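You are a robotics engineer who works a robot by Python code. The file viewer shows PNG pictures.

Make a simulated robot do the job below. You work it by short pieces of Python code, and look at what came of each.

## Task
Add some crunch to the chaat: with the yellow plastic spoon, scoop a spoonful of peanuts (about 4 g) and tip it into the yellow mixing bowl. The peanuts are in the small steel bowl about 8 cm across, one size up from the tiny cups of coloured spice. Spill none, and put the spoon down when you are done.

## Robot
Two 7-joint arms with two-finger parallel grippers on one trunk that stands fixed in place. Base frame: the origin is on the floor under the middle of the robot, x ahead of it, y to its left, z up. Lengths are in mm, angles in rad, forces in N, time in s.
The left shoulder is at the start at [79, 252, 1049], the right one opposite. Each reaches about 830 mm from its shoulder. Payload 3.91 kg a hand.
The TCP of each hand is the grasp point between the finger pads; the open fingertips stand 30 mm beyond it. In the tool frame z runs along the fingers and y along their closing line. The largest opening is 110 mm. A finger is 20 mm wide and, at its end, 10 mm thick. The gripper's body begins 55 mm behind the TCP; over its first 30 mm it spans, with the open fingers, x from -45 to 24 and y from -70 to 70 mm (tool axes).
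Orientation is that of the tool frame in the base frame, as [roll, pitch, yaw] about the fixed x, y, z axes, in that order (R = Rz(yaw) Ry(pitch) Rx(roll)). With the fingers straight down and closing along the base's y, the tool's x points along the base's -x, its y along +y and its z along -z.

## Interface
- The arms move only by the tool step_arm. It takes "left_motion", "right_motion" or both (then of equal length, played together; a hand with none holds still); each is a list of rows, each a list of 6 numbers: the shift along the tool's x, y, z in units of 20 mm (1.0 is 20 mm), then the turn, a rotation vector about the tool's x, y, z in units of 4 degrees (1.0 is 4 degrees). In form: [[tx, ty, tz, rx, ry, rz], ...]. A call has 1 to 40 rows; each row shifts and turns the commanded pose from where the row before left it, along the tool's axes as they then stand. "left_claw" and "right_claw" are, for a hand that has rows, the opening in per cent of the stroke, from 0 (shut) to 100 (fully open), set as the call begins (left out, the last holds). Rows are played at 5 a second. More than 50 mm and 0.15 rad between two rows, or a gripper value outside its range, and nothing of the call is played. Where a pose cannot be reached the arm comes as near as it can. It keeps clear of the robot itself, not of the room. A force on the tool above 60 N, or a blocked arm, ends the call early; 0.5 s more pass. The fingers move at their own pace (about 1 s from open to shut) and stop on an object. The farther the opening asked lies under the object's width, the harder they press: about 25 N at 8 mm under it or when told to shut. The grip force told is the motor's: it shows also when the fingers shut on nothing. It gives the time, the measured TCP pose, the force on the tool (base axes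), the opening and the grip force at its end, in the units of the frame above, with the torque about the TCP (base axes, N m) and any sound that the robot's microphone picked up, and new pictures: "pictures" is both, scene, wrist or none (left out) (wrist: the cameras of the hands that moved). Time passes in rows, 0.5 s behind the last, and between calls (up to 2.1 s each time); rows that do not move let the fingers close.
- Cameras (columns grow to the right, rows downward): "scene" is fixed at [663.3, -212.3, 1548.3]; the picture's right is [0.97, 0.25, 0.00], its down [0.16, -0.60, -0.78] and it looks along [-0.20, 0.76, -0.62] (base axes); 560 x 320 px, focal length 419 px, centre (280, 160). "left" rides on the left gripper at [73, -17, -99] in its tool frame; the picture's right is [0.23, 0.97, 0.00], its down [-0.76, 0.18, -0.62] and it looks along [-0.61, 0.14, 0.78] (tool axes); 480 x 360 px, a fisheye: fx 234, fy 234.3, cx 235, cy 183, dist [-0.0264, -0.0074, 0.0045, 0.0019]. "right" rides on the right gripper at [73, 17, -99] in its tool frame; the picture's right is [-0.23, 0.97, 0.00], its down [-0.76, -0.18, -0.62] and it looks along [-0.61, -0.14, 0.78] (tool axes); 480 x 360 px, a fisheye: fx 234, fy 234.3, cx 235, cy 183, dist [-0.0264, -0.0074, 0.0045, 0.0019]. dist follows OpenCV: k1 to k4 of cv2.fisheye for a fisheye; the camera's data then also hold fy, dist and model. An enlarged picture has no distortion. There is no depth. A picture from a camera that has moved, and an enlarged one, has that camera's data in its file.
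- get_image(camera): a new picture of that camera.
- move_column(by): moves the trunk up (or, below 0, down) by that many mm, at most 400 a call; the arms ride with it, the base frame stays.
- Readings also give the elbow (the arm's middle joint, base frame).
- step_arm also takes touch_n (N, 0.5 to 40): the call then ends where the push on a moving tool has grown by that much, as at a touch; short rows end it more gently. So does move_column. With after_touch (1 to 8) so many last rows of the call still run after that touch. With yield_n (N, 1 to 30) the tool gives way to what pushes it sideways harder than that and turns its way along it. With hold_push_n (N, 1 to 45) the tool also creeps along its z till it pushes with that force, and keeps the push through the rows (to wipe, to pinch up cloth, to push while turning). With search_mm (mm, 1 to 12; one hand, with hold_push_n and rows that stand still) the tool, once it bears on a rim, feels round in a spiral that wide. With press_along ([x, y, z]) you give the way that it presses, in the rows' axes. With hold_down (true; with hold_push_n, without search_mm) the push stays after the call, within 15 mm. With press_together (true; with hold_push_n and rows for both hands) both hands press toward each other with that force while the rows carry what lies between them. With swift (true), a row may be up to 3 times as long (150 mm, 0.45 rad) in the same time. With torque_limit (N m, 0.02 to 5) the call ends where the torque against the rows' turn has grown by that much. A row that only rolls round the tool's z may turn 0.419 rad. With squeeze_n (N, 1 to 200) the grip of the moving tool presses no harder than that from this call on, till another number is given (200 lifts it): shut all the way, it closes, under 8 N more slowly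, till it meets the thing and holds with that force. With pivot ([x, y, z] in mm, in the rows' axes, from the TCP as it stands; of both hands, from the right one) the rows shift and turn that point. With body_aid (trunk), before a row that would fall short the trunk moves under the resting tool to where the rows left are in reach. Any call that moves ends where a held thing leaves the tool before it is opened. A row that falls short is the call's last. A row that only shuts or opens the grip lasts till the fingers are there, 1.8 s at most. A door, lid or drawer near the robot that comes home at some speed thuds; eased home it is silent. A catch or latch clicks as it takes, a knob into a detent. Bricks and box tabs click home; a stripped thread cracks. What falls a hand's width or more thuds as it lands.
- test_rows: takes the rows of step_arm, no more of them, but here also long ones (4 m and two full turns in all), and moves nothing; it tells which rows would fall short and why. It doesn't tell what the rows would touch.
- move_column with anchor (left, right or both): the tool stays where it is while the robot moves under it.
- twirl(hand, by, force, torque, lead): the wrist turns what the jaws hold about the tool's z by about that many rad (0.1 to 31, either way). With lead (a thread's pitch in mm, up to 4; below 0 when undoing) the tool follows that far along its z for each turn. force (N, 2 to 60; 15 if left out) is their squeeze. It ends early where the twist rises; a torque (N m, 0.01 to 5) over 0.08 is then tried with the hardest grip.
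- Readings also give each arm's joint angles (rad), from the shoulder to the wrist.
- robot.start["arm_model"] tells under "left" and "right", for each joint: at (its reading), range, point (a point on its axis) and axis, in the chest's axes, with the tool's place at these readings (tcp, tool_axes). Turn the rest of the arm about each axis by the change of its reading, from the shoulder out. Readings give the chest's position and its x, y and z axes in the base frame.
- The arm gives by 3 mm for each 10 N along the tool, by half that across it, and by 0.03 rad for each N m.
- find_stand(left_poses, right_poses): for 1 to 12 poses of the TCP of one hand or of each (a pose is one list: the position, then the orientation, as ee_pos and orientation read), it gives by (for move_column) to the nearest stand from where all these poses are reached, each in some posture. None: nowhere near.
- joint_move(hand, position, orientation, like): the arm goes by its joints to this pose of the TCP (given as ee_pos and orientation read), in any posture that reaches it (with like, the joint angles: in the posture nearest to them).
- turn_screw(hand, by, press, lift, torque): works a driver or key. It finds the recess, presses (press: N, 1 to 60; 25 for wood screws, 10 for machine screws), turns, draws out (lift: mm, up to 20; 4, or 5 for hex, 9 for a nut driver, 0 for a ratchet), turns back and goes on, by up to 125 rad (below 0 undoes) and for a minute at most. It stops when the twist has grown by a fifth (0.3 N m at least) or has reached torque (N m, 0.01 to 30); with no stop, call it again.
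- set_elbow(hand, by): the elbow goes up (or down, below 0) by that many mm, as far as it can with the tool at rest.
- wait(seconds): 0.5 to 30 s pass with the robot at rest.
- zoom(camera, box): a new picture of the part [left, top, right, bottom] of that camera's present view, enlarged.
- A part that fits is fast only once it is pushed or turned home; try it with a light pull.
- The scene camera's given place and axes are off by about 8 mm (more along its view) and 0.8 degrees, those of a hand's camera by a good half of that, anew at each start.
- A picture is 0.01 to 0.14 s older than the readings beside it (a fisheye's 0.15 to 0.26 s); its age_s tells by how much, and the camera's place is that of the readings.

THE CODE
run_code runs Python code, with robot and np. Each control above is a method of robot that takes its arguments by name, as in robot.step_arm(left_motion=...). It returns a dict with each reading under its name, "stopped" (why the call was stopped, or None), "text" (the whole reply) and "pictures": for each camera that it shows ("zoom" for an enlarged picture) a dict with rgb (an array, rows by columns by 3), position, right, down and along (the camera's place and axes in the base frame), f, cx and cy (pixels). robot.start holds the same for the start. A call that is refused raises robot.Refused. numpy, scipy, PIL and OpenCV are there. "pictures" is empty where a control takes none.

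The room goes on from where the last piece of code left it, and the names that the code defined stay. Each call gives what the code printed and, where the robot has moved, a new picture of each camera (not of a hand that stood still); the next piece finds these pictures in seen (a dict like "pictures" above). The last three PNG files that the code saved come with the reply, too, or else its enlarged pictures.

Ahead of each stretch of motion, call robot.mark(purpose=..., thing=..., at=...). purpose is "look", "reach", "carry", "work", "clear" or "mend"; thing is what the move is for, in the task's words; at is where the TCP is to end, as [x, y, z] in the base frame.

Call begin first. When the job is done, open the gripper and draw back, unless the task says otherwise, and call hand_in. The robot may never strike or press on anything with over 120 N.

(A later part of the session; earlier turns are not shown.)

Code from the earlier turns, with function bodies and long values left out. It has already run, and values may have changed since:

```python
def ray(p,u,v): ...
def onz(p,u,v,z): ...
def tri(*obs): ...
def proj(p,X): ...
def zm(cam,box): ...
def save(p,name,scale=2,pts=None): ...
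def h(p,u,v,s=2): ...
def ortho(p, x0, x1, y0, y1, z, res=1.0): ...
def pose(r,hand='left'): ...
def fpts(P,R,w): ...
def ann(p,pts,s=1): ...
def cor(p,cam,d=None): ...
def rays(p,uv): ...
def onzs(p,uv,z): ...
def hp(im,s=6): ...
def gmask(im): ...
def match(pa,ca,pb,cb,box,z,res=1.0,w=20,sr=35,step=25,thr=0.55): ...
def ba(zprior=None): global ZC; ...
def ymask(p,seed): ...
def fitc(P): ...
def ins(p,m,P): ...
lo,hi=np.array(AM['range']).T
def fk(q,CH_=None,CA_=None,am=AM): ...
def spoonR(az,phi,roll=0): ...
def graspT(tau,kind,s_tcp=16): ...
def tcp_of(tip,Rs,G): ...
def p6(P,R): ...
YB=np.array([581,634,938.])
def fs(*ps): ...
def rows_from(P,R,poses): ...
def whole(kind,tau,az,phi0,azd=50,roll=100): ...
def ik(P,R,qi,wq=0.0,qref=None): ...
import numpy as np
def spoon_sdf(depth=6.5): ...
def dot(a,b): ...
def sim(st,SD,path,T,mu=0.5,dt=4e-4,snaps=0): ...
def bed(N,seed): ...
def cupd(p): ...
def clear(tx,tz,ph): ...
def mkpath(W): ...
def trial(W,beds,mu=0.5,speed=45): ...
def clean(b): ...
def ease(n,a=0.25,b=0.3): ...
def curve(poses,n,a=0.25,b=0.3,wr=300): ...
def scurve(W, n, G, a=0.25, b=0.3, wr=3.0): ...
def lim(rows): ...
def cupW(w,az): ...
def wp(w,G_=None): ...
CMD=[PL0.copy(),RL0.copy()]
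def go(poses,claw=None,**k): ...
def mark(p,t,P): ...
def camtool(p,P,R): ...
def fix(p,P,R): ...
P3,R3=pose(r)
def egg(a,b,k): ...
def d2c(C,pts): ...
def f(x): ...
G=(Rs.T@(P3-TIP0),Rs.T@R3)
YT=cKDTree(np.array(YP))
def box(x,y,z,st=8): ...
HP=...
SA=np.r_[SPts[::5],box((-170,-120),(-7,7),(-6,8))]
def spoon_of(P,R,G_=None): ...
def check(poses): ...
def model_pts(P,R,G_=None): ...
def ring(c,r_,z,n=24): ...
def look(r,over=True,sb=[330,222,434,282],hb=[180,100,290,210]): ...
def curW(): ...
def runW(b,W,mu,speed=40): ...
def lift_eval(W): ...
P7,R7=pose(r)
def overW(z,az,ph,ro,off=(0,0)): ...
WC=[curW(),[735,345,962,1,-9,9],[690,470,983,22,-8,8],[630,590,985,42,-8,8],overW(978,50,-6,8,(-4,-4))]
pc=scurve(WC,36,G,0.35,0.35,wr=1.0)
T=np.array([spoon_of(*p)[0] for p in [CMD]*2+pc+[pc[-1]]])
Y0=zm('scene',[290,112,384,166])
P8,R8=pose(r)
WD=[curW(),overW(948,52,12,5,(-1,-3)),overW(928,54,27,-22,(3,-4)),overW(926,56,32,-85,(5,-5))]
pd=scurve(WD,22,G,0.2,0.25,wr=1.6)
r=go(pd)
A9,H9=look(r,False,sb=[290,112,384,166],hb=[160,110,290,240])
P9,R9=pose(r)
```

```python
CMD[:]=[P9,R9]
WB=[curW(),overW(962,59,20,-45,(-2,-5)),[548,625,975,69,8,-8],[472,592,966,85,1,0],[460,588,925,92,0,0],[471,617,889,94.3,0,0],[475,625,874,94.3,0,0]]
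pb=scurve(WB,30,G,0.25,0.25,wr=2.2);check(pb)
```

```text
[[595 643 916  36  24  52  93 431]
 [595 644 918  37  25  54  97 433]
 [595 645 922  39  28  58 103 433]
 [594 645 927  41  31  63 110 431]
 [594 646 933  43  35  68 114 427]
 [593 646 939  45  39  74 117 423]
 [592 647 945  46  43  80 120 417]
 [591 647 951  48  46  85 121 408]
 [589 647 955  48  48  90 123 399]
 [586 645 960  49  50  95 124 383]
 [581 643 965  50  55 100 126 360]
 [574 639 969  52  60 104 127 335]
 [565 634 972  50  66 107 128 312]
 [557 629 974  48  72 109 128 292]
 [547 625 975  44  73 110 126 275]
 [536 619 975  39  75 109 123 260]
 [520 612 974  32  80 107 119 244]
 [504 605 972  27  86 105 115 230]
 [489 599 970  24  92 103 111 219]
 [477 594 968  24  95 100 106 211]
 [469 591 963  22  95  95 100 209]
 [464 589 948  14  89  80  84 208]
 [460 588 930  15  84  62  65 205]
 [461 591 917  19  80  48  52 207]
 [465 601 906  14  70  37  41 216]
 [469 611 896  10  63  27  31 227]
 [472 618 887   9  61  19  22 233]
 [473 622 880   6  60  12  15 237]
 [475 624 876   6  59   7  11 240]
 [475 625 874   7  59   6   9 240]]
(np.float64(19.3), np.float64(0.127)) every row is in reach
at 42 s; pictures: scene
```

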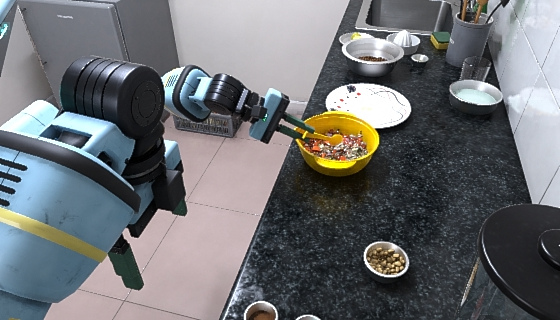

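```python
WB=[curW(),overW(962,59,20,-45,(-2,-5)),[546,628,975,68,8,-8],[467,600,967,83,1,0],[453,597,926,90,0,0],[468,624,889,94.3,0,0],[474,632,873,94.3,0,0]]
pb=scurve(WB,30,G,0.25,0.25,wr=2.2);check(pb[18:])
assert robot.test_rows(left_motion=rows_from(*CMD,pb))['text'].startswith('every')
mark('carry','yellow plastic spoon back to the counter',pb[-1][0]-[0,0,5])
r=go(pb);P10,R10=pose(r)
Y1=zm('scene',[290,112,384,166]);Y2=zm('scene',[312,129,360,157]);H10=fix(zm('left',[180,90,290,200]),P10,R10)
save(np.concatenate([Y0['rgb'][80:290,130:430],Y1['rgb'][80:290,130:430]],0),'a.png',3);save(Y2,'b.png',2);save(ann(H10,None,1.5),'c.png',1)
```

```text
[[483 605 971  25  93 103 111 225]
 [471 601 968  25  97 100 106 218]
 [463 599 963  23  96  95 100 216]
 [457 598 947  16  91  79  83 215]
 [453 597 929  18  86  61  64 215]
 [455 600 916  21  79  48  51 218]
 [460 610 905  15  68  36  40 226]
 [465 620 895   9  60  26  30 235]
 [469 626 886  10  58  18  21 241]
 [472 629 879   5  56  11  14 244]
 [473 631 875   7  54   6  10 247]
 [474 632 873   8  54   5   8 247]]
(np.float64(106.2), np.float64(1.471)) every row is in reach
time_s: 48.4
left_ee_pos: [486.1, 478.2, 897.0]
left_orientation: [3.128, 0.874, -1.51]
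left_ft_force: [0.1, 0.2, 0.0]
left_moment: [-0.03, 0.03, -0.01]
left_width: 13.2
left_grip_force: 24.9
left_joint angles: [-0.333, 2.304, 0.564, 1.878, 1.321, -1.702, 2.496]
left_elbow: [281.1, 488.9, 1173.4]
right_ee_pos: [425.4, 73.4, 1158.6]
right_orientation: [3.141, 0.003, -3.141]
right_ft_force: [0.5, 0.0, 0.0]
right_moment: [0.01, 0.02, 0.02]
right_width: 109.8
right_grip_force: 0.0
right_joint angles: [2.62, -0.086, -1.204, 1.204, -1.21, 2.011, -1.681]
right_elbow: [367.0, -197.9, 1208.1]
left joints allow a turn about the tool's z of: [5.411, -0.524]
trunk travel left (down, up): [-311.0, 204.0]
chest position: [62.2, -0.2, 1059.8]
chest axes: [[0.8382, 0.0, -0.5454], [0.0, 1.0, 0.0], [0.5454, 0.0, 0.8382]]
err [0.609 0.554 1.864] [-0.09   0.473 -0.288]
at 50 s; pictures: scene, left, a.png, b.png, c.png
```

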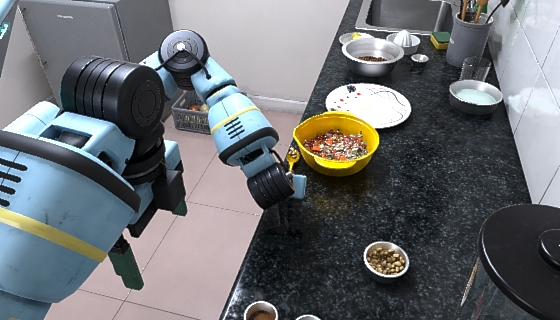

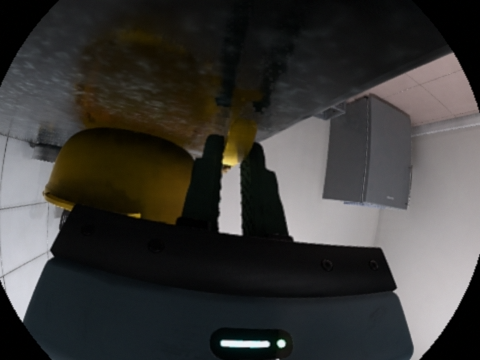

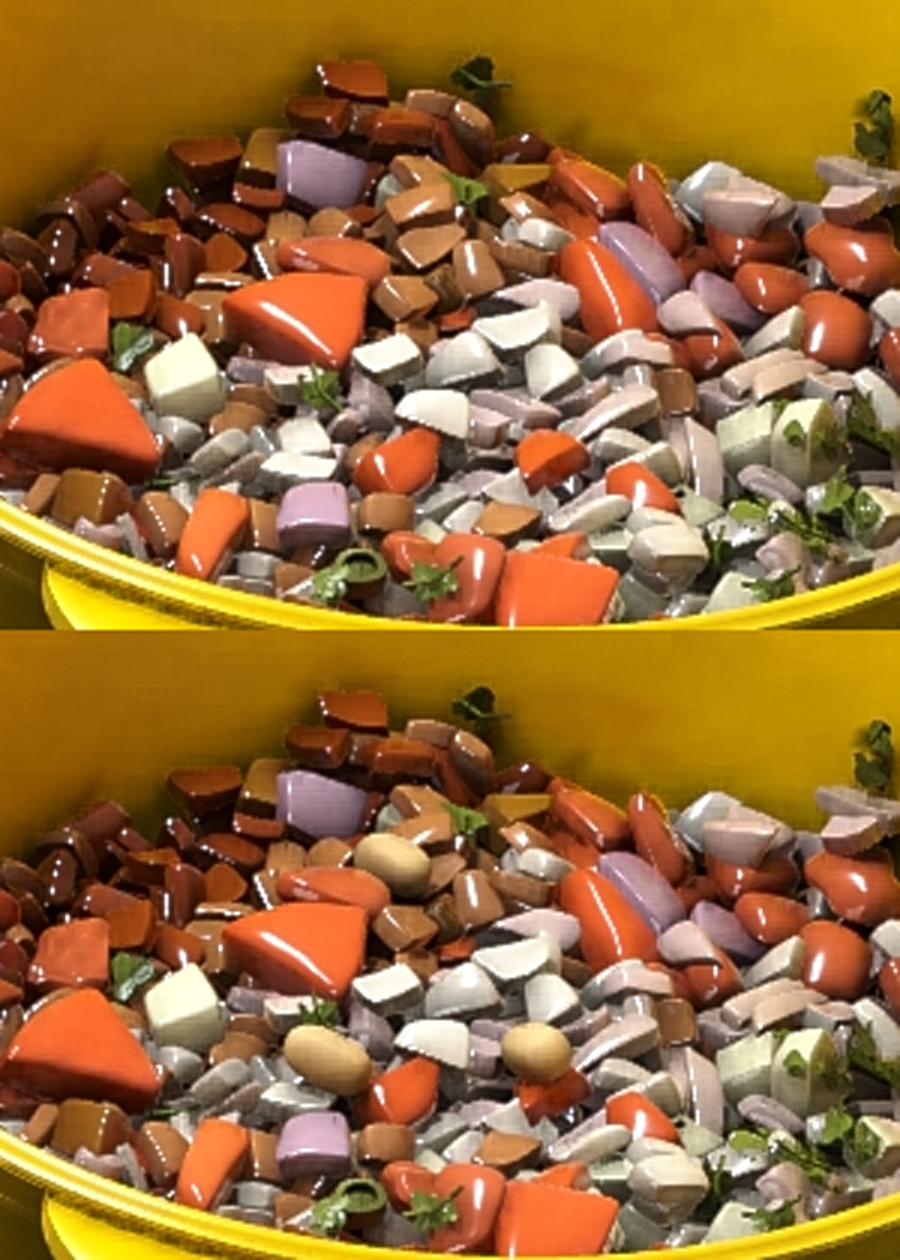

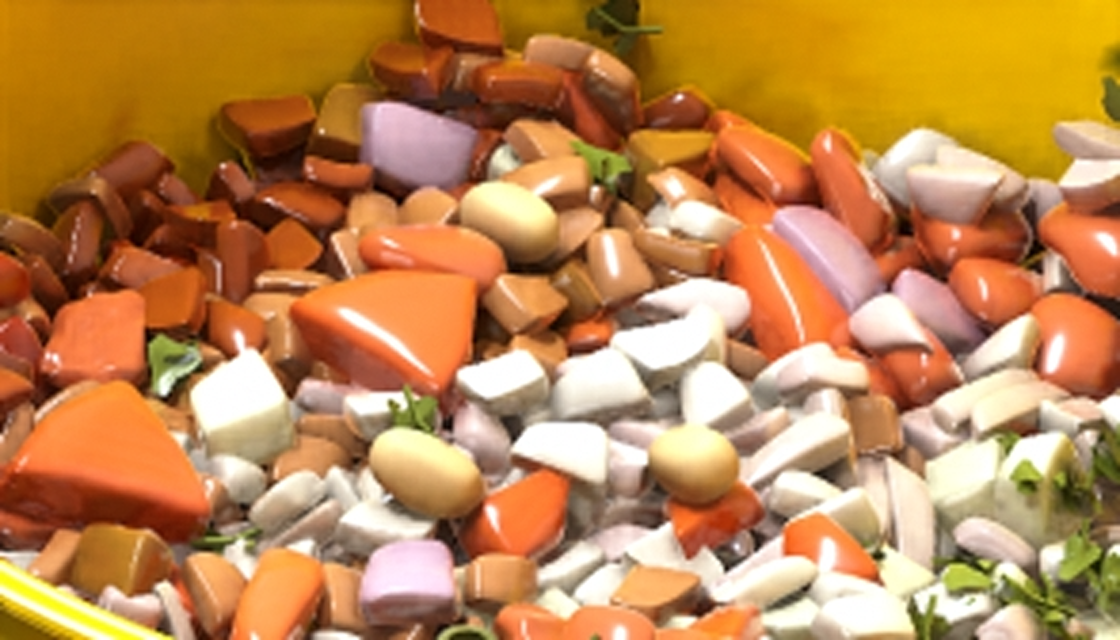

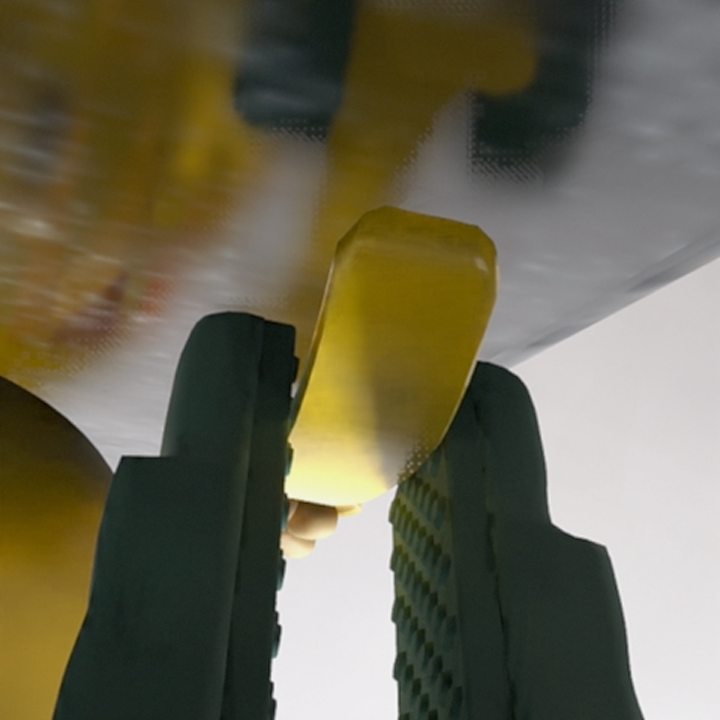

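```python
B2=zm('scene',[272,143,314,167]);save(B2,'a.png',2)
save(H9['rgb'][185:265,215:305],'b.png',9)
save(ann(zm('scene',[220,100,440,290]),None,2),'c.png',1)
```

```text
at 53 s; pictures: a.png, b.png, c.png
```

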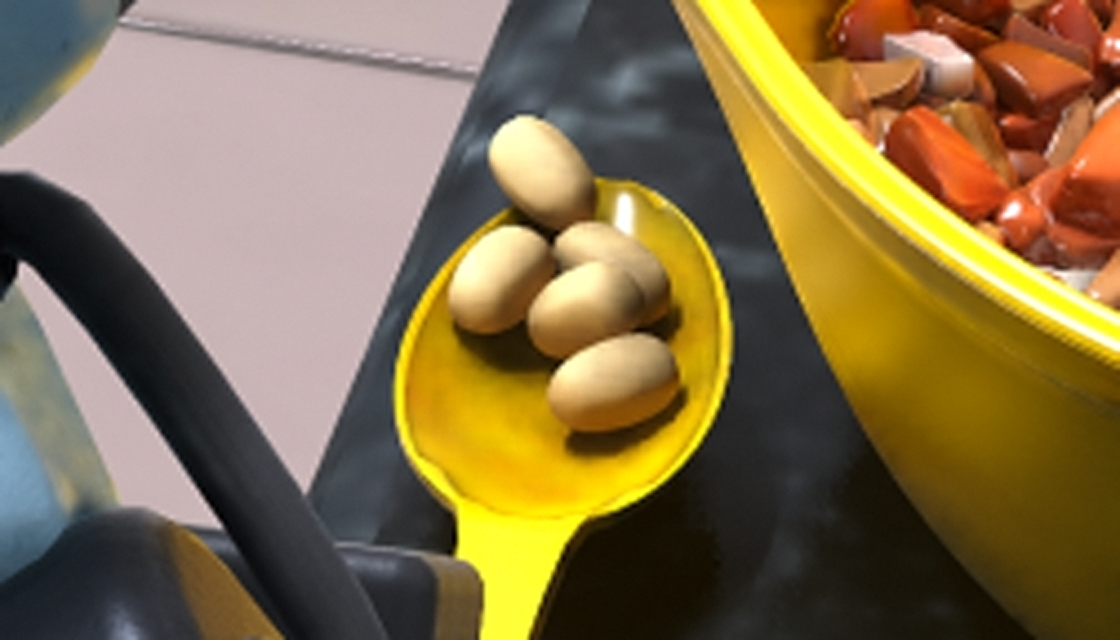

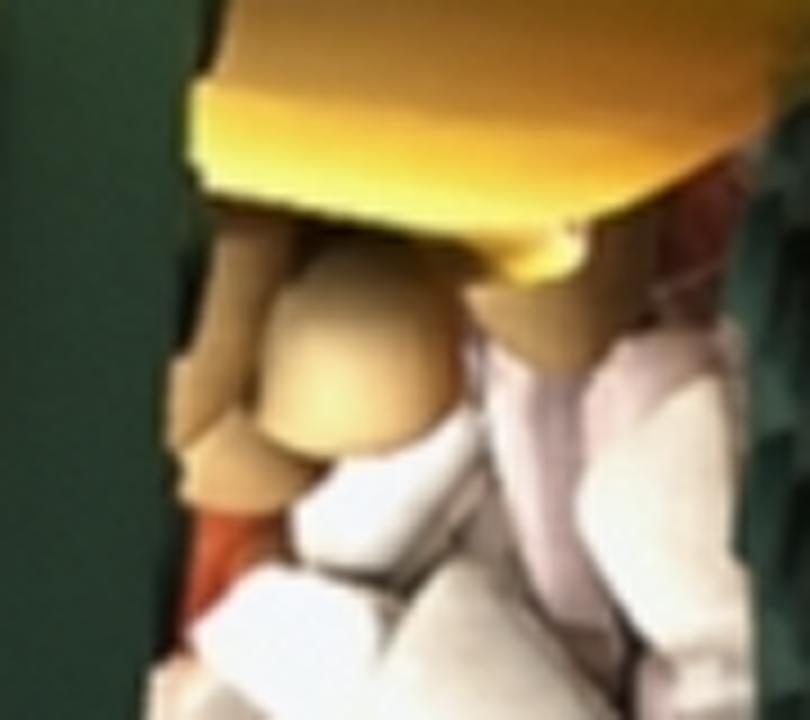

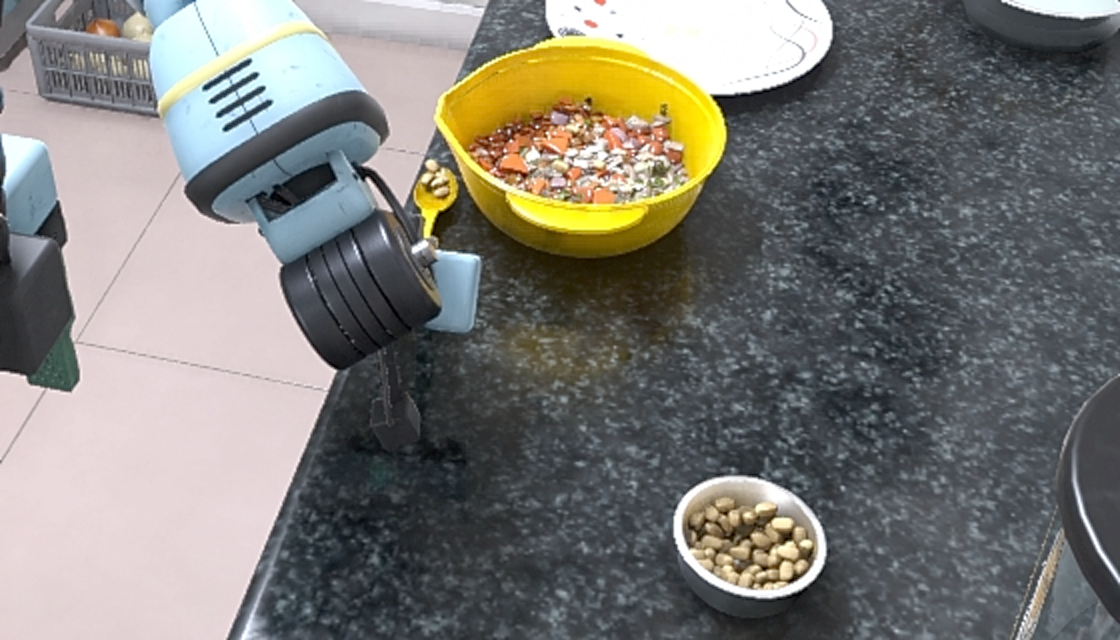

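```python
CMD[:]=[P10,R10]
for az in (30,45,60,75):
  for ro in (140,-140):
    WM=[curW(),[467,624,892,94.3,-1,1],[452,597,930,89,-5,5],[467,600,978,80,-6,6],[540,626,986,(az+80)/2,-6,6],overW(980,az,-4,6,(-4,-4))]
    WD=[WM[-1],overW(948,az,13,6),overW(930,az,28,ro*0.25),overW(928,az,33,ro)]
    L=scurve(WM,12,G)+scurve(WD,20,G,0.01,0.01);print(az,ro,robot.test_rows(left_motion=rows_from(*CMD,L))['text'][:150])
    q=np.array(r['left_joint angles']);qs=[]
    for P,R in L: q,e=ik(P,R,q,0.5);qs.append(q)
    print('   ',qs[-1],np.minimum(np.array(qs)-lo,hi-np.array(qs))[12:].min(0),fk(qs[-1])[2][[3,5]].round().tolist())
```

```text
30 140 every row is in reach
    [ 0.024  2.566 -0.26   2.225  0.38  -1.505  0.203] [1.176 0.    2.154 0.289 1.248 0.502 1.798] [[248.0, 439.0, 1268.0], [373.0, 407.0, 987.0]]
30 -140 every row is in reach
    [ 2.46   2.01  -1.964  2.068  2.839  0.187  1.14 ] [0.507 0.5   0.601 0.397 0.    0.895 1.816] [[-28.0, 565.0, 1002.0], [280.0, 567.0, 987.0]]
45 140 every row is in reach
    [-0.123  2.566  0.027  2.064  0.739 -1.675  0.046] [1.029 0.    2.158 0.416 1.328 0.332 1.605] [[282.0, 432.0, 1244.0], [439.0, 361.0, 987.0]]
45 -140 every row is in reach
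    [ 0.716  0.347  0.728  2.227  0.503 -0.993  2.453] [1.485 0.662 1.791 0.287 1.384 0.572 0.549] [[144.0, 384.0, 749.0], [308.0, 492.0, 987.0]]
60 140 every row is in reach
    [-0.309  2.566  0.282  1.793  0.954 -1.86  -0.1  ] [0.821 0.    1.992 0.557 1.248 0.142 1.274] [[317.0, 426.0, 1206.0], [514.0, 333.0, 987.0]]
60 -140 every row is in reach
    [ 0.705  0.456  0.407  2.249 -0.135 -1.049  3.002] [1.202 0.468 1.871 0.259 1.418 0.503 0.   ] [[144.0, 409.0, 762.0], [354.0, 426.0, 987.0]]
75 140 left hand would fall short: row 25, 26, 27, 28, 29, 30, 31, 32 (row 25: joint 2, 6 at its end (1 is at the shoulder); short by 4.0 mm and 0.157 rad; a
    [-0.512  2.566  0.511  1.444  1.01  -2.007 -0.269] [0.604 0.    1.82  0.797 1.178 0.    1.104] [[346.0, 420.0, 1159.0], [589.0, 334.0, 990.0]]
75 -140 every row is in reach
    [ 0.926  0.215  0.274  2.13  -0.62  -1.111  3.002] [0.997 0.276 1.813 0.317 1.379 0.407 0.   ] [[217.0, 331.0, 755.0], [415.0, 374.0, 987.0]]
at 64 s; pictures: scene
```

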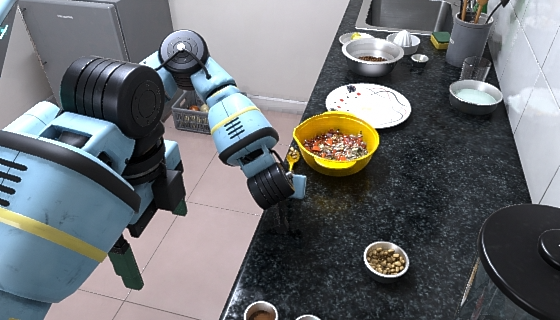

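```python
az=46
WM=[curW(),[467,624,892,94.3,-1,1],[452,597,930,89,-5,5],[467,600,978,80,-6,6],[535,625,986,62,-5,6],overW(976,48,-2,7,(-4,-4))]
pm=scurve(WM,28,G,0.3,0.3,wr=1.5)
WD=[WM[-1],overW(947,az,14,12),overW(929,az,28,45,(-3,3)),overW(928,az,34,135,(-3,3))]
pd=scurve(WD,24,G,0.15,0.2,wr=1.8)
def minclear(poses):
    o=[]
    for P,R in poses:
        t,Rs=spoon_of(P,R);sp=SA@Rs.T+t;hp_=HP[::2]@R.T+P
        o.append([YT.query(sp)[0].min(),YT.query(hp_)[0].min(),sp[:,2].min()-860,hp_[:,2].min()-860,hp_[:,1].min()])
    return np.min(o,0)
c1_,c2_=minclear(pm),minclear(pd);l2=lim(rows_from(*pm[-1],pd));print(c1_,c2_,l2)
assert c1_[0]>4 and c1_[1]>15 and c1_[3]>6 and c2_[0]>12 and c2_[1]>10 and l2[1]<0.149
mark('mend','peanuts left on the spoon, into the yellow mixing bowl',pd[-1][0])
r=go(pm)
if not r['stopped']:
    A11=zm('scene',[290,102,384,156]);save(A11,'c.png',2)
    r=go(pd)
A12,H12=look(r,False,sb=[290,112,384,166],hb=[160,110,290,240]);P12,R12=pose(r)
```

```text
[  4.024  32.1     7.274  10.705 202.115] [ 25.158  24.753  51.908  54.403 284.373] (np.float64(5.0), np.float64(0.141))
time_s: 70.1
left_ee_pos: [488.0, 529.7, 992.5]
left_orientation: [2.945, 0.911, -2.446]
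left_ft_force: [-0.5, 0.0, -1.3]
left_moment: [0.03, 0.01, 0.01]
left_width: 13.2
left_grip_force: 25.8
left_joint angles: [0.328, 1.925, 0.244, 2.143, 0.916, -1.454, 1.585]
left_elbow: [136.4, 561.2, 1158.2]
right_ee_pos: [425.5, 73.5, 1158.6]
right_orientation: [3.141, 0.003, -3.141]
right_ft_force: [-0.5, -0.5, 0.0]
right_moment: [-0.01, 0.04, 0.03]
right_width: 109.8
right_grip_force: 0.1
right_joint angles: [2.621, -0.087, -1.204, 1.203, -1.208, 2.012, -1.681]
right_elbow: [368.1, -194.3, 1206.8]
left joints allow a turn about the tool's z of: [4.887, -1.571]
trunk travel left (down, up): [-311.0, 204.0]
chest position: [62.1, -0.9, 1058.8]
chest axes: [[0.8377, 0.0, -0.5461], [0.0, 1.0, 0.0], [0.5461, 0.0, 0.8377]]
err [-1.613  0.615 -0.838] [ 0.338 -0.483  0.412]
time_s: 76.2
left_ee_pos: [506.3, 539.8, 987.5]
left_orientation: [1.659, -0.941, 2.778]
left_ft_force: [0.3, 0.9, -0.2]
left_moment: [-0.01, 0.01, 0.01]
left_width: 13.2
left_grip_force: 25.2
left_joint angles: [-0.14, 2.41, 0.185, 2.023, 0.724, -1.78, -0.061]
left_elbow: [267.0, 469.2, 1218.6]
right_ee_pos: [425.4, 73.7, 1158.7]
right_orientation: [3.141, 0.003, -3.141]
right_ft_force: [-0.2, -0.4, 0.5]
right_moment: [-0.01, 0.0, -0.02]
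right_width: 109.8
right_grip_force: 0.0
right_joint angles: [2.621, -0.087, -1.203, 1.203, -1.208, 2.012, -1.681]
right_elbow: [368.1, -194.3, 1206.8]
left joints allow a turn about the tool's z of: [2.967, -3.491]
trunk travel left (down, up): [-311.0, 204.0]
chest position: [62.0, -0.7, 1058.9]
chest axes: [[0.8378, -0.0001, -0.546], [0.0, 1.0, -0.0002], [0.546, 0.0002, 0.8378]]
err [-0.501 -0.822 -1.841] [ 0.048 -0.014  0.315]
at 76 s; pictures: scene, left, c.png, a.png, b.png
```

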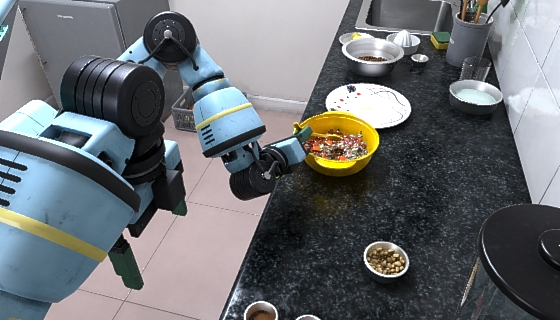

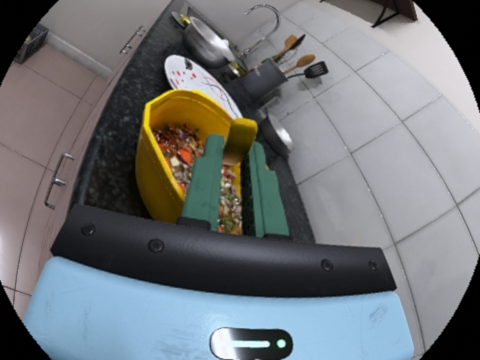

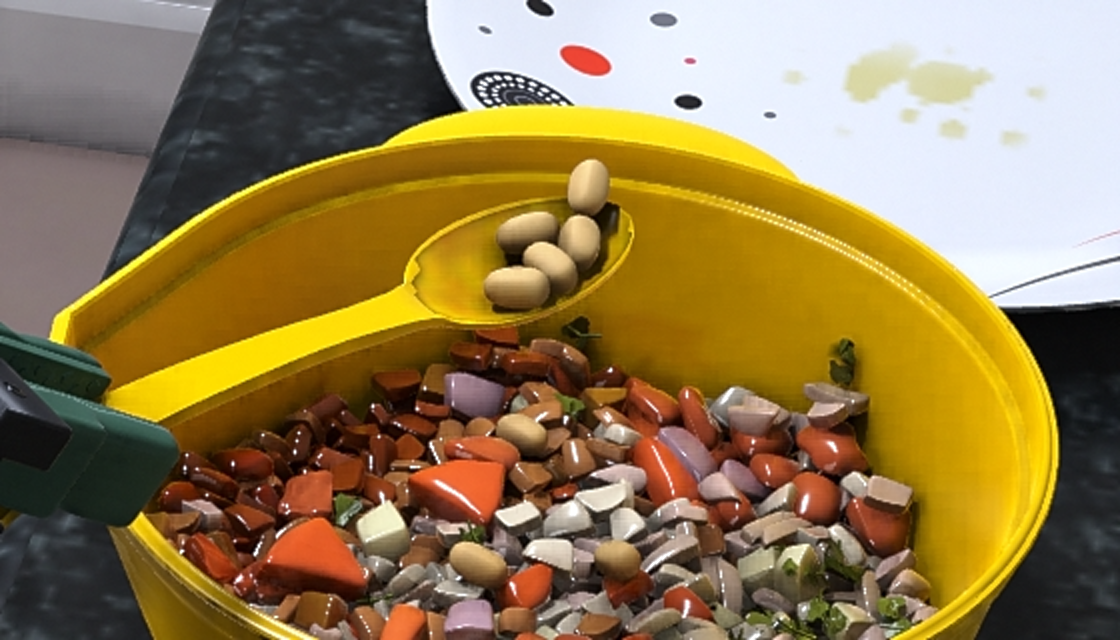

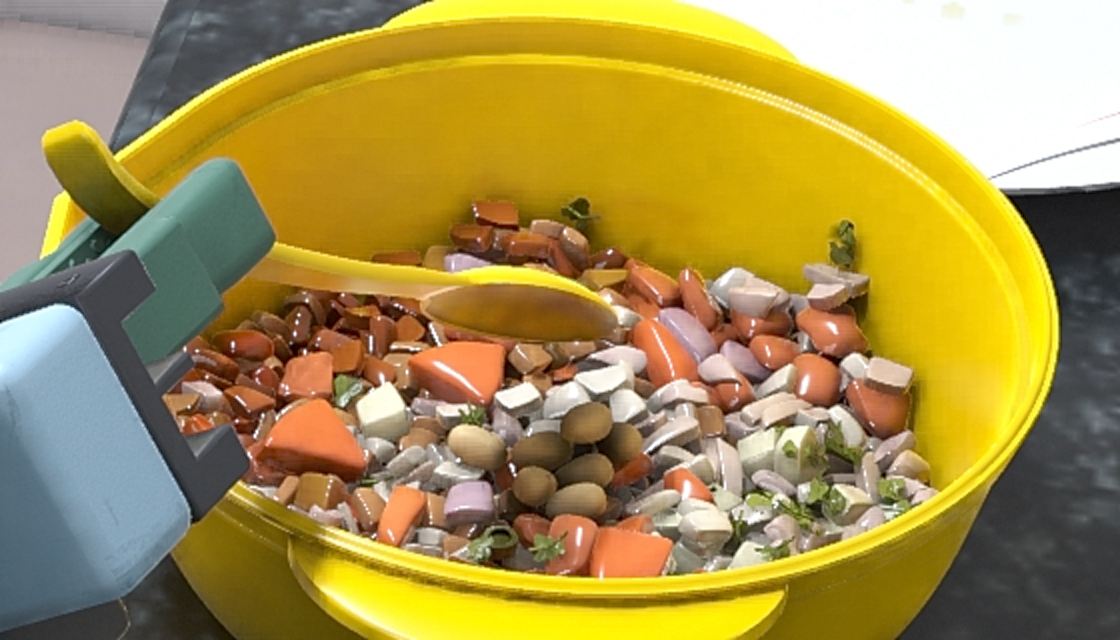

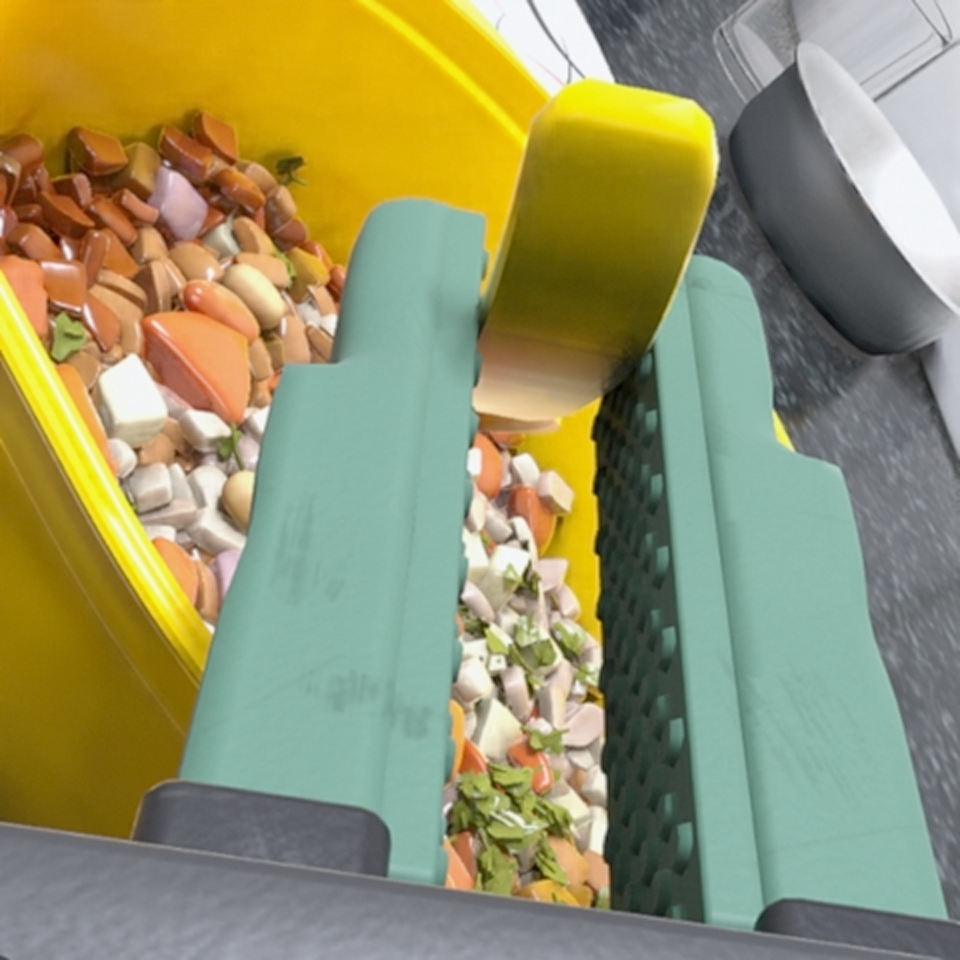

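```python
CMD[:]=[P12,R12]
WB=[curW(),overW(962,49,22,60,(-5,-2)),[546,630,976,62,9,10],[467,600,967,82,1,0],[453,597,926,90,0,0],[468,624,889,94.3,0,0],[474,632,871.5,94.3,0,0]]
pb=scurve(WB,36,G,0.2,0.25,wr=2.2);c_=minclear(pb);l_=lim(rows_from(*CMD,pb));print(c_,l_)
assert c_[0]>3.5 and c_[1]>15 and l_[1]<0.149
assert robot.test_rows(left_motion=rows_from(*CMD,pb))['text'].startswith('every')
Pd=pb[-1][0].copy();Pd[2]=P3[2]
mark('carry','yellow plastic spoon back to the counter',Pd)
r=go(pb);P13,R13=pose(r)
if not r['stopped']:
    CMD[:]=[P13,R13]
    r=go(curve([(P13,R13),(np.r_[P13[:2],P3[2]],R3)],3,0.1,0.6),touch_n=3)
P14,R14=pose(r)
A14,H14=look(r,False,sb=[270,112,384,177],hb=[180,90,290,200])
```

```text
[  5.678  25.125   3.102   6.722 215.097] (np.float64(19.5), np.float64(0.153))
Traceback (most recent call last):
  File "code41", line 4, in <module>
    assert c_[0]>3.5 and c_[1]>15 and l_[1]<0.149
           ^^^^^^^^^^^^^^^^^^^^^^^^^^^^^^^^^^^^^^
AssertionError
at 76 s; pictures: none, as the robot has not moved
```

```python
pb=scurve(WB,38,G,0.2,0.25,wr=2.2);l_=lim(rows_from(*CMD,pb));print(l_)
assert l_[1]<0.149
assert robot.test_rows(left_motion=rows_from(*CMD,pb))['text'].startswith('every')
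Pd=pb[-1][0].copy();Pd[2]=P3[2]
mark('carry','yellow plastic spoon back to the counter',Pd)
r=go(pb);P13,R13=pose(r)
if not r['stopped']:
    CMD[:]=[P13,R13]
    r=go(curve([(P13,R13),(np.r_[P13[:2],P3[2]],R3)],3,0.1,0.6),touch_n=3)
P14,R14=pose(r)
A14,H14=look(r,False,sb=[270,112,384,177],hb=[180,90,290,200])
```

```text
(np.float64(18.0), np.float64(0.145))
time_s: 83.9
left_ee_pos: [485.7, 477.6, 895.3]
left_orientation: [-3.141, 0.873, -1.493]
left_ft_force: [0.5, -0.1, 0.4]
left_moment: [0.0, -0.01, -0.03]
left_width: 13.2
left_grip_force: 25.2
left_joint angles: [-0.323, 2.321, 0.534, 1.88, 1.333, -1.679, 2.519]
left_elbow: [282.1, 484.5, 1178.5]
right_ee_pos: [425.6, 73.4, 1158.5]
right_orientation: [3.141, 0.003, -3.141]
right_ft_force: [-0.7, 0.3, -0.6]
right_moment: [-0.01, 0.02, -0.01]
right_width: 109.8
right_grip_force: 0.1
right_joint angles: [2.616, -0.086, -1.204, 1.208, -1.21, 2.009, -1.679]
right_elbow: [369.7, -197.9, 1209.3]
left joints allow a turn about the tool's z of: [5.411, -0.524]
trunk travel left (down, up): [-311.0, 204.0]
chest position: [61.3, 1.1, 1060.8]
chest axes: [[0.8386, 0.0, -0.5448], [0.0, 1.0, 0.0], [0.5448, 0.0, 0.8386]]
err [ 0.209 -0.046  1.664] [-0.111 -0.052  0.063]
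time_s: 85.2
left_ee_pos: [486.2, 478.1, 890.2]
left_orientation: [-3.141, 0.873, -1.491]
left_ft_force: [1.1, 0.4, -0.4]
left_moment: [-0.02, -0.01, 0.0]
left_width: 13.2
left_grip_force: 24.7
left_joint angles: [-0.335, 2.325, 0.534, 1.874, 1.33, -1.67, 2.524]
left_elbow: [281.6, 485.6, 1175.1]
right_ee_pos: [425.4, 73.4, 1158.6]
right_orientation: [3.141, 0.003, -3.141]
right_ft_force: [0.5, 0.5, -0.3]
right_moment: [-0.02, 0.0, 0.01]
right_width: 109.8
right_grip_force: 0.0
right_joint angles: [2.616, -0.086, -1.204, 1.208, -1.21, 2.009, -1.679]
right_elbow: [369.7, -197.9, 1209.3]
left joints allow a turn about the tool's z of: [5.585, -0.524]
trunk travel left (down, up): [-311.0, 203.0]
chest position: [61.2, 1.1, 1060.8]
chest axes: [[0.8387, 0.0, -0.5447], [0.0, 1.0, 0.0], [0.5447, 0.0, 0.8387]]
stopped in row 3 (left hand): the force on the tool changed by as much as was asked; the commanded pose now lies on the row's line, as far along as the tool got
err [0.5 0.5 0.4] [-0.111 -0.052  0.177]
at 85 s; pictures: scene, left, a.png, b.png
```

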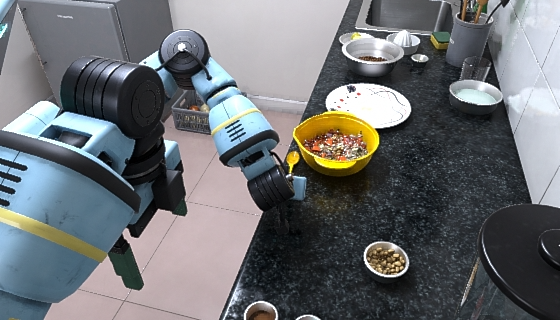

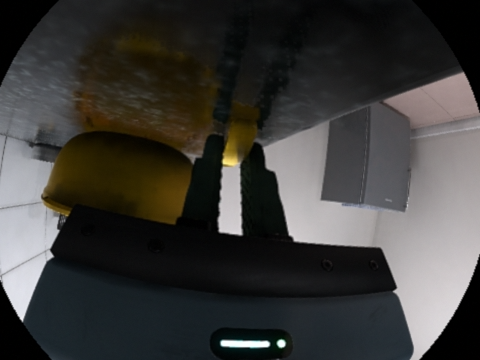

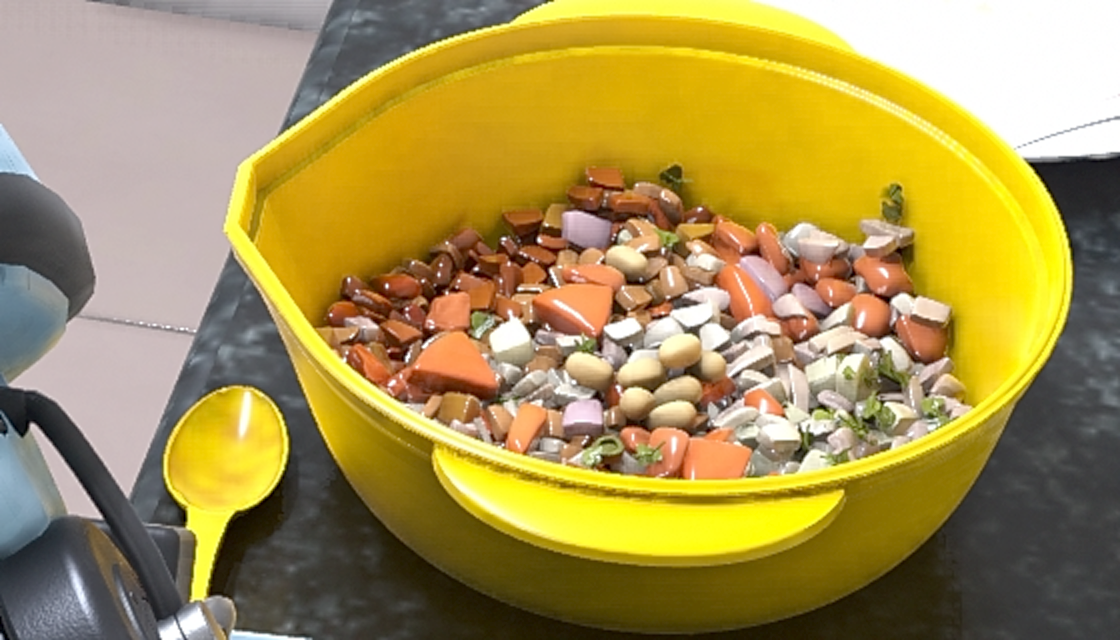

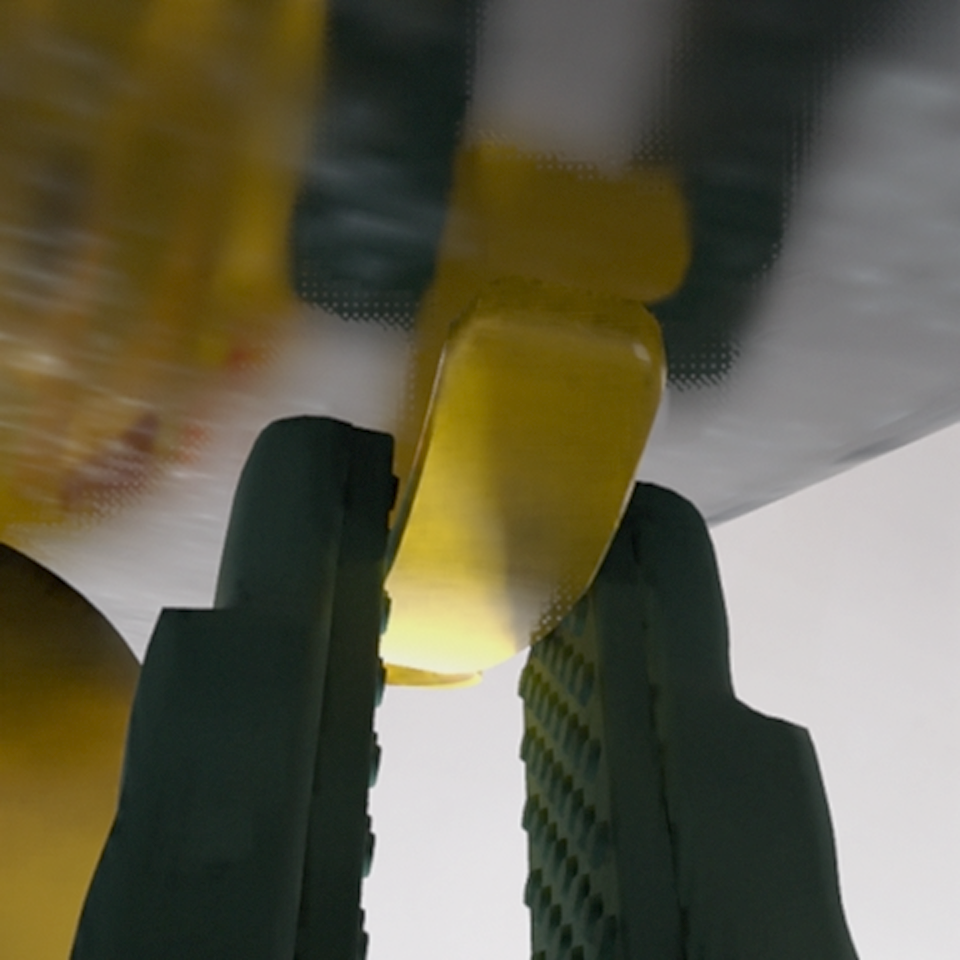

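```python
CMD[:]=[P14,R14]
Pe=P14+[-45,15,140]
pr_=[(P14,R14)]*4+curve([(P14,R14),(P14+[0,-2,45],R14),(Pe,R14)],10,0.4,0.4)
print(robot.test_rows(left_motion=rows_from(*CMD,pr_))['text'])
mark('clear','yellow plastic spoon',Pe)
r=go(pr_,55)
save(ann(zm('scene',[250,108,400,204]),None,2),'a.png',1)
save(ann(zm('scene',[230,160,490,310]),None,2),'b.png',1)
save(robot.get_image(camera='right')['pictures']['right'],'c.png',2)
```

```text
every row is in reach
time_s: 88.8
left_ee_pos: [439.8, 493.7, 1030.3]
left_orientation: [-3.139, 0.873, -1.491]
left_ft_force: [-0.2, -1.1, -0.6]
left_moment: [0.0, -0.03, 0.04]
left_width: 60.8
left_grip_force: 0.1
left_joint angles: [0.155, 2.285, 0.391, 1.995, 1.477, -1.803, 2.306]
left_elbow: [199.3, 495.8, 1243.7]
right_ee_pos: [425.4, 73.6, 1158.5]
right_orientation: [3.141, 0.003, -3.141]
right_ft_force: [0.4, -0.3, -0.9]
right_moment: [0.01, 0.02, 0.03]
right_width: 109.8
right_grip_force: 0.0
right_joint angles: [2.616, -0.086, -1.206, 1.208, -1.21, 2.009, -1.679]
right_elbow: [369.7, -197.9, 1209.3]
left joints allow a turn about the tool's z of: [5.236, -0.698]
trunk travel left (down, up): [-311.0, 203.0]
chest position: [61.2, 1.2, 1061.2]
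chest axes: [[0.8388, 0.0, -0.5444], [0.0, 1.0, -0.0001], [0.5444, 0.0001, 0.8388]]
err [-1.4  0.6  0.1] [ 0.006 -0.073 -0.088]
at 89 s; pictures: scene, left, a.png, b.png, c.png
```

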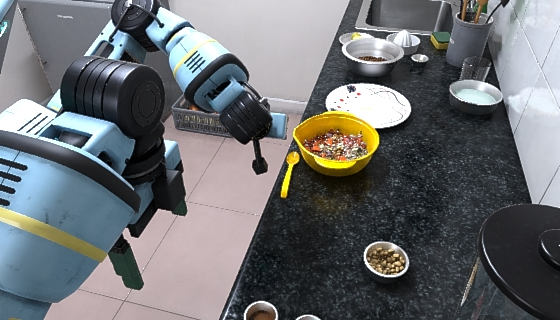

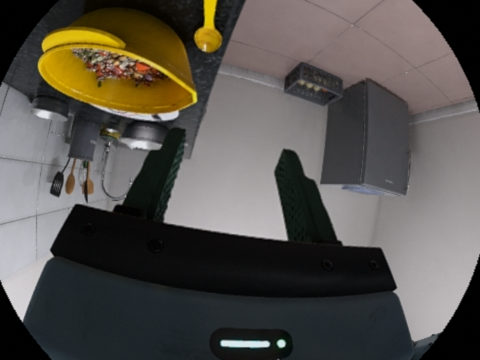

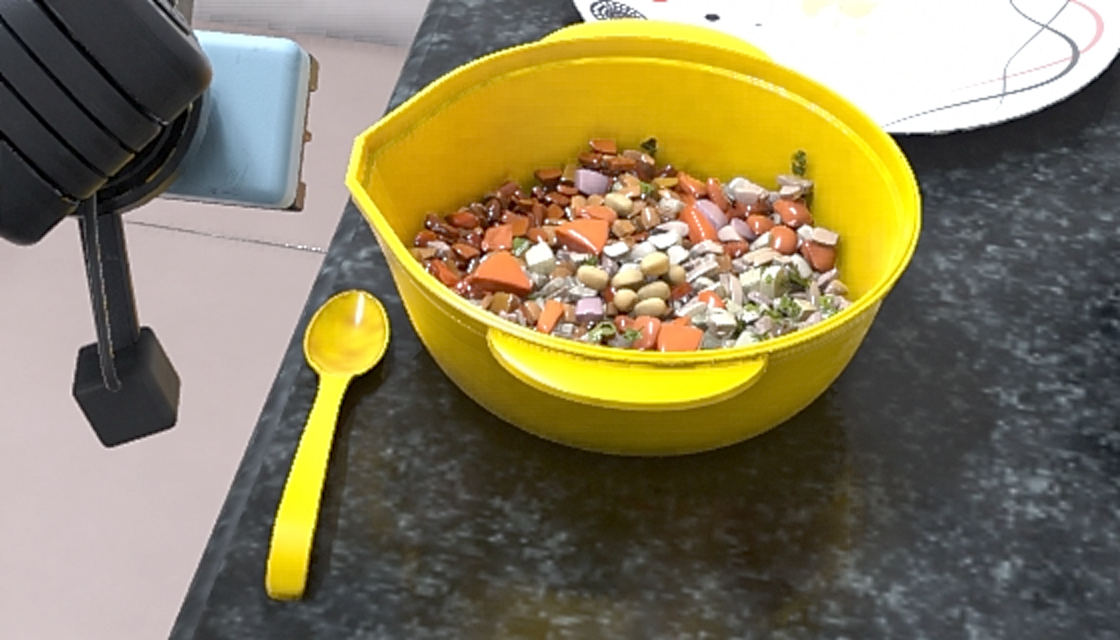

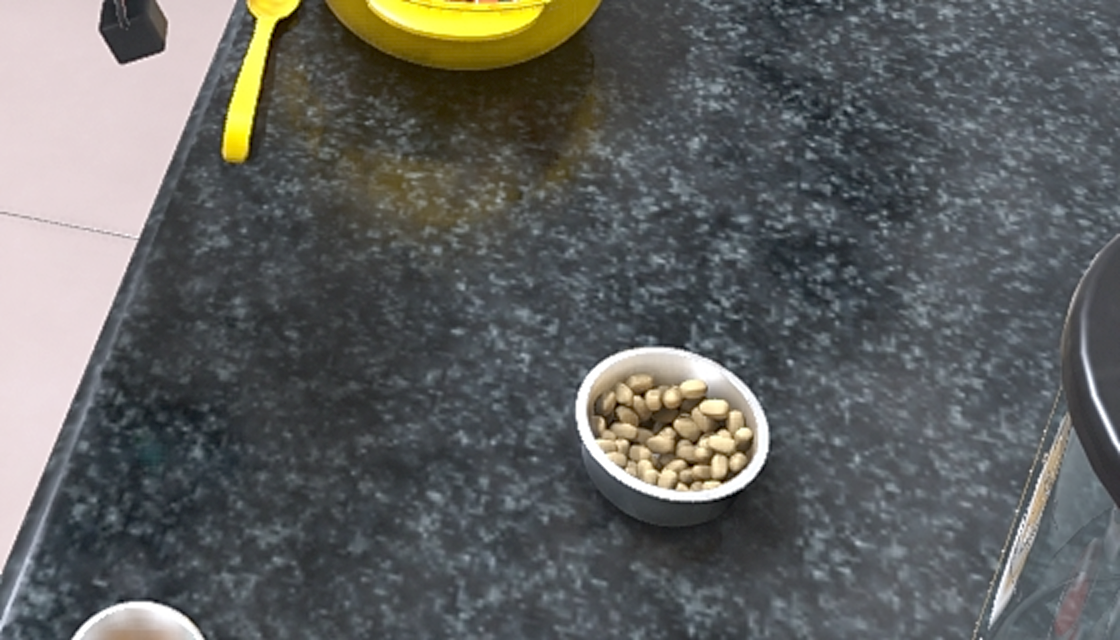

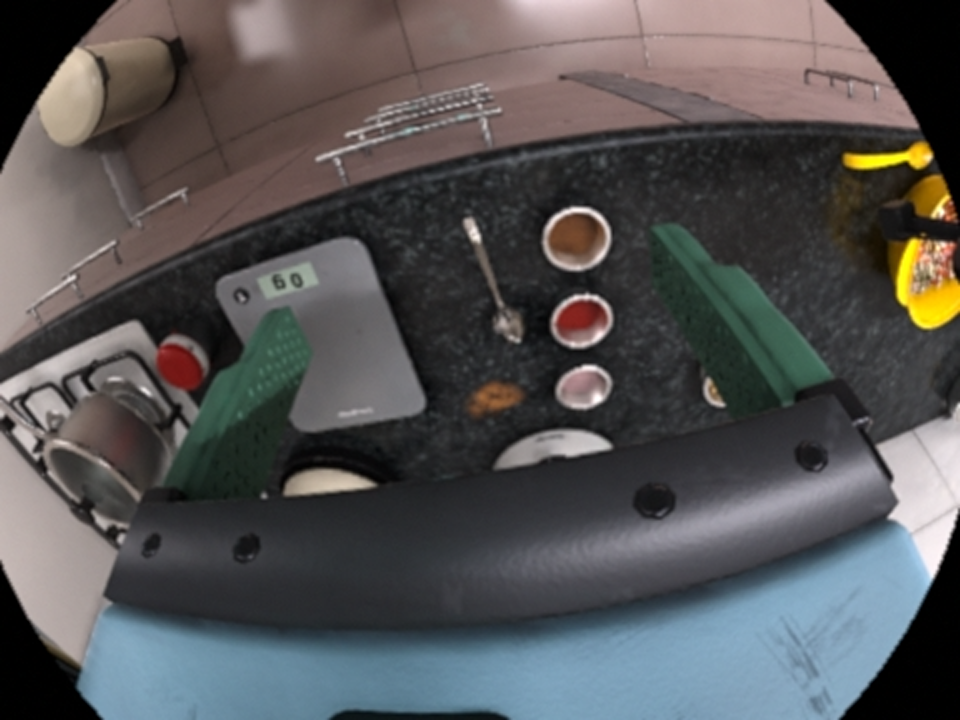

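Request:
hand_in()

```text
Handed in.
```

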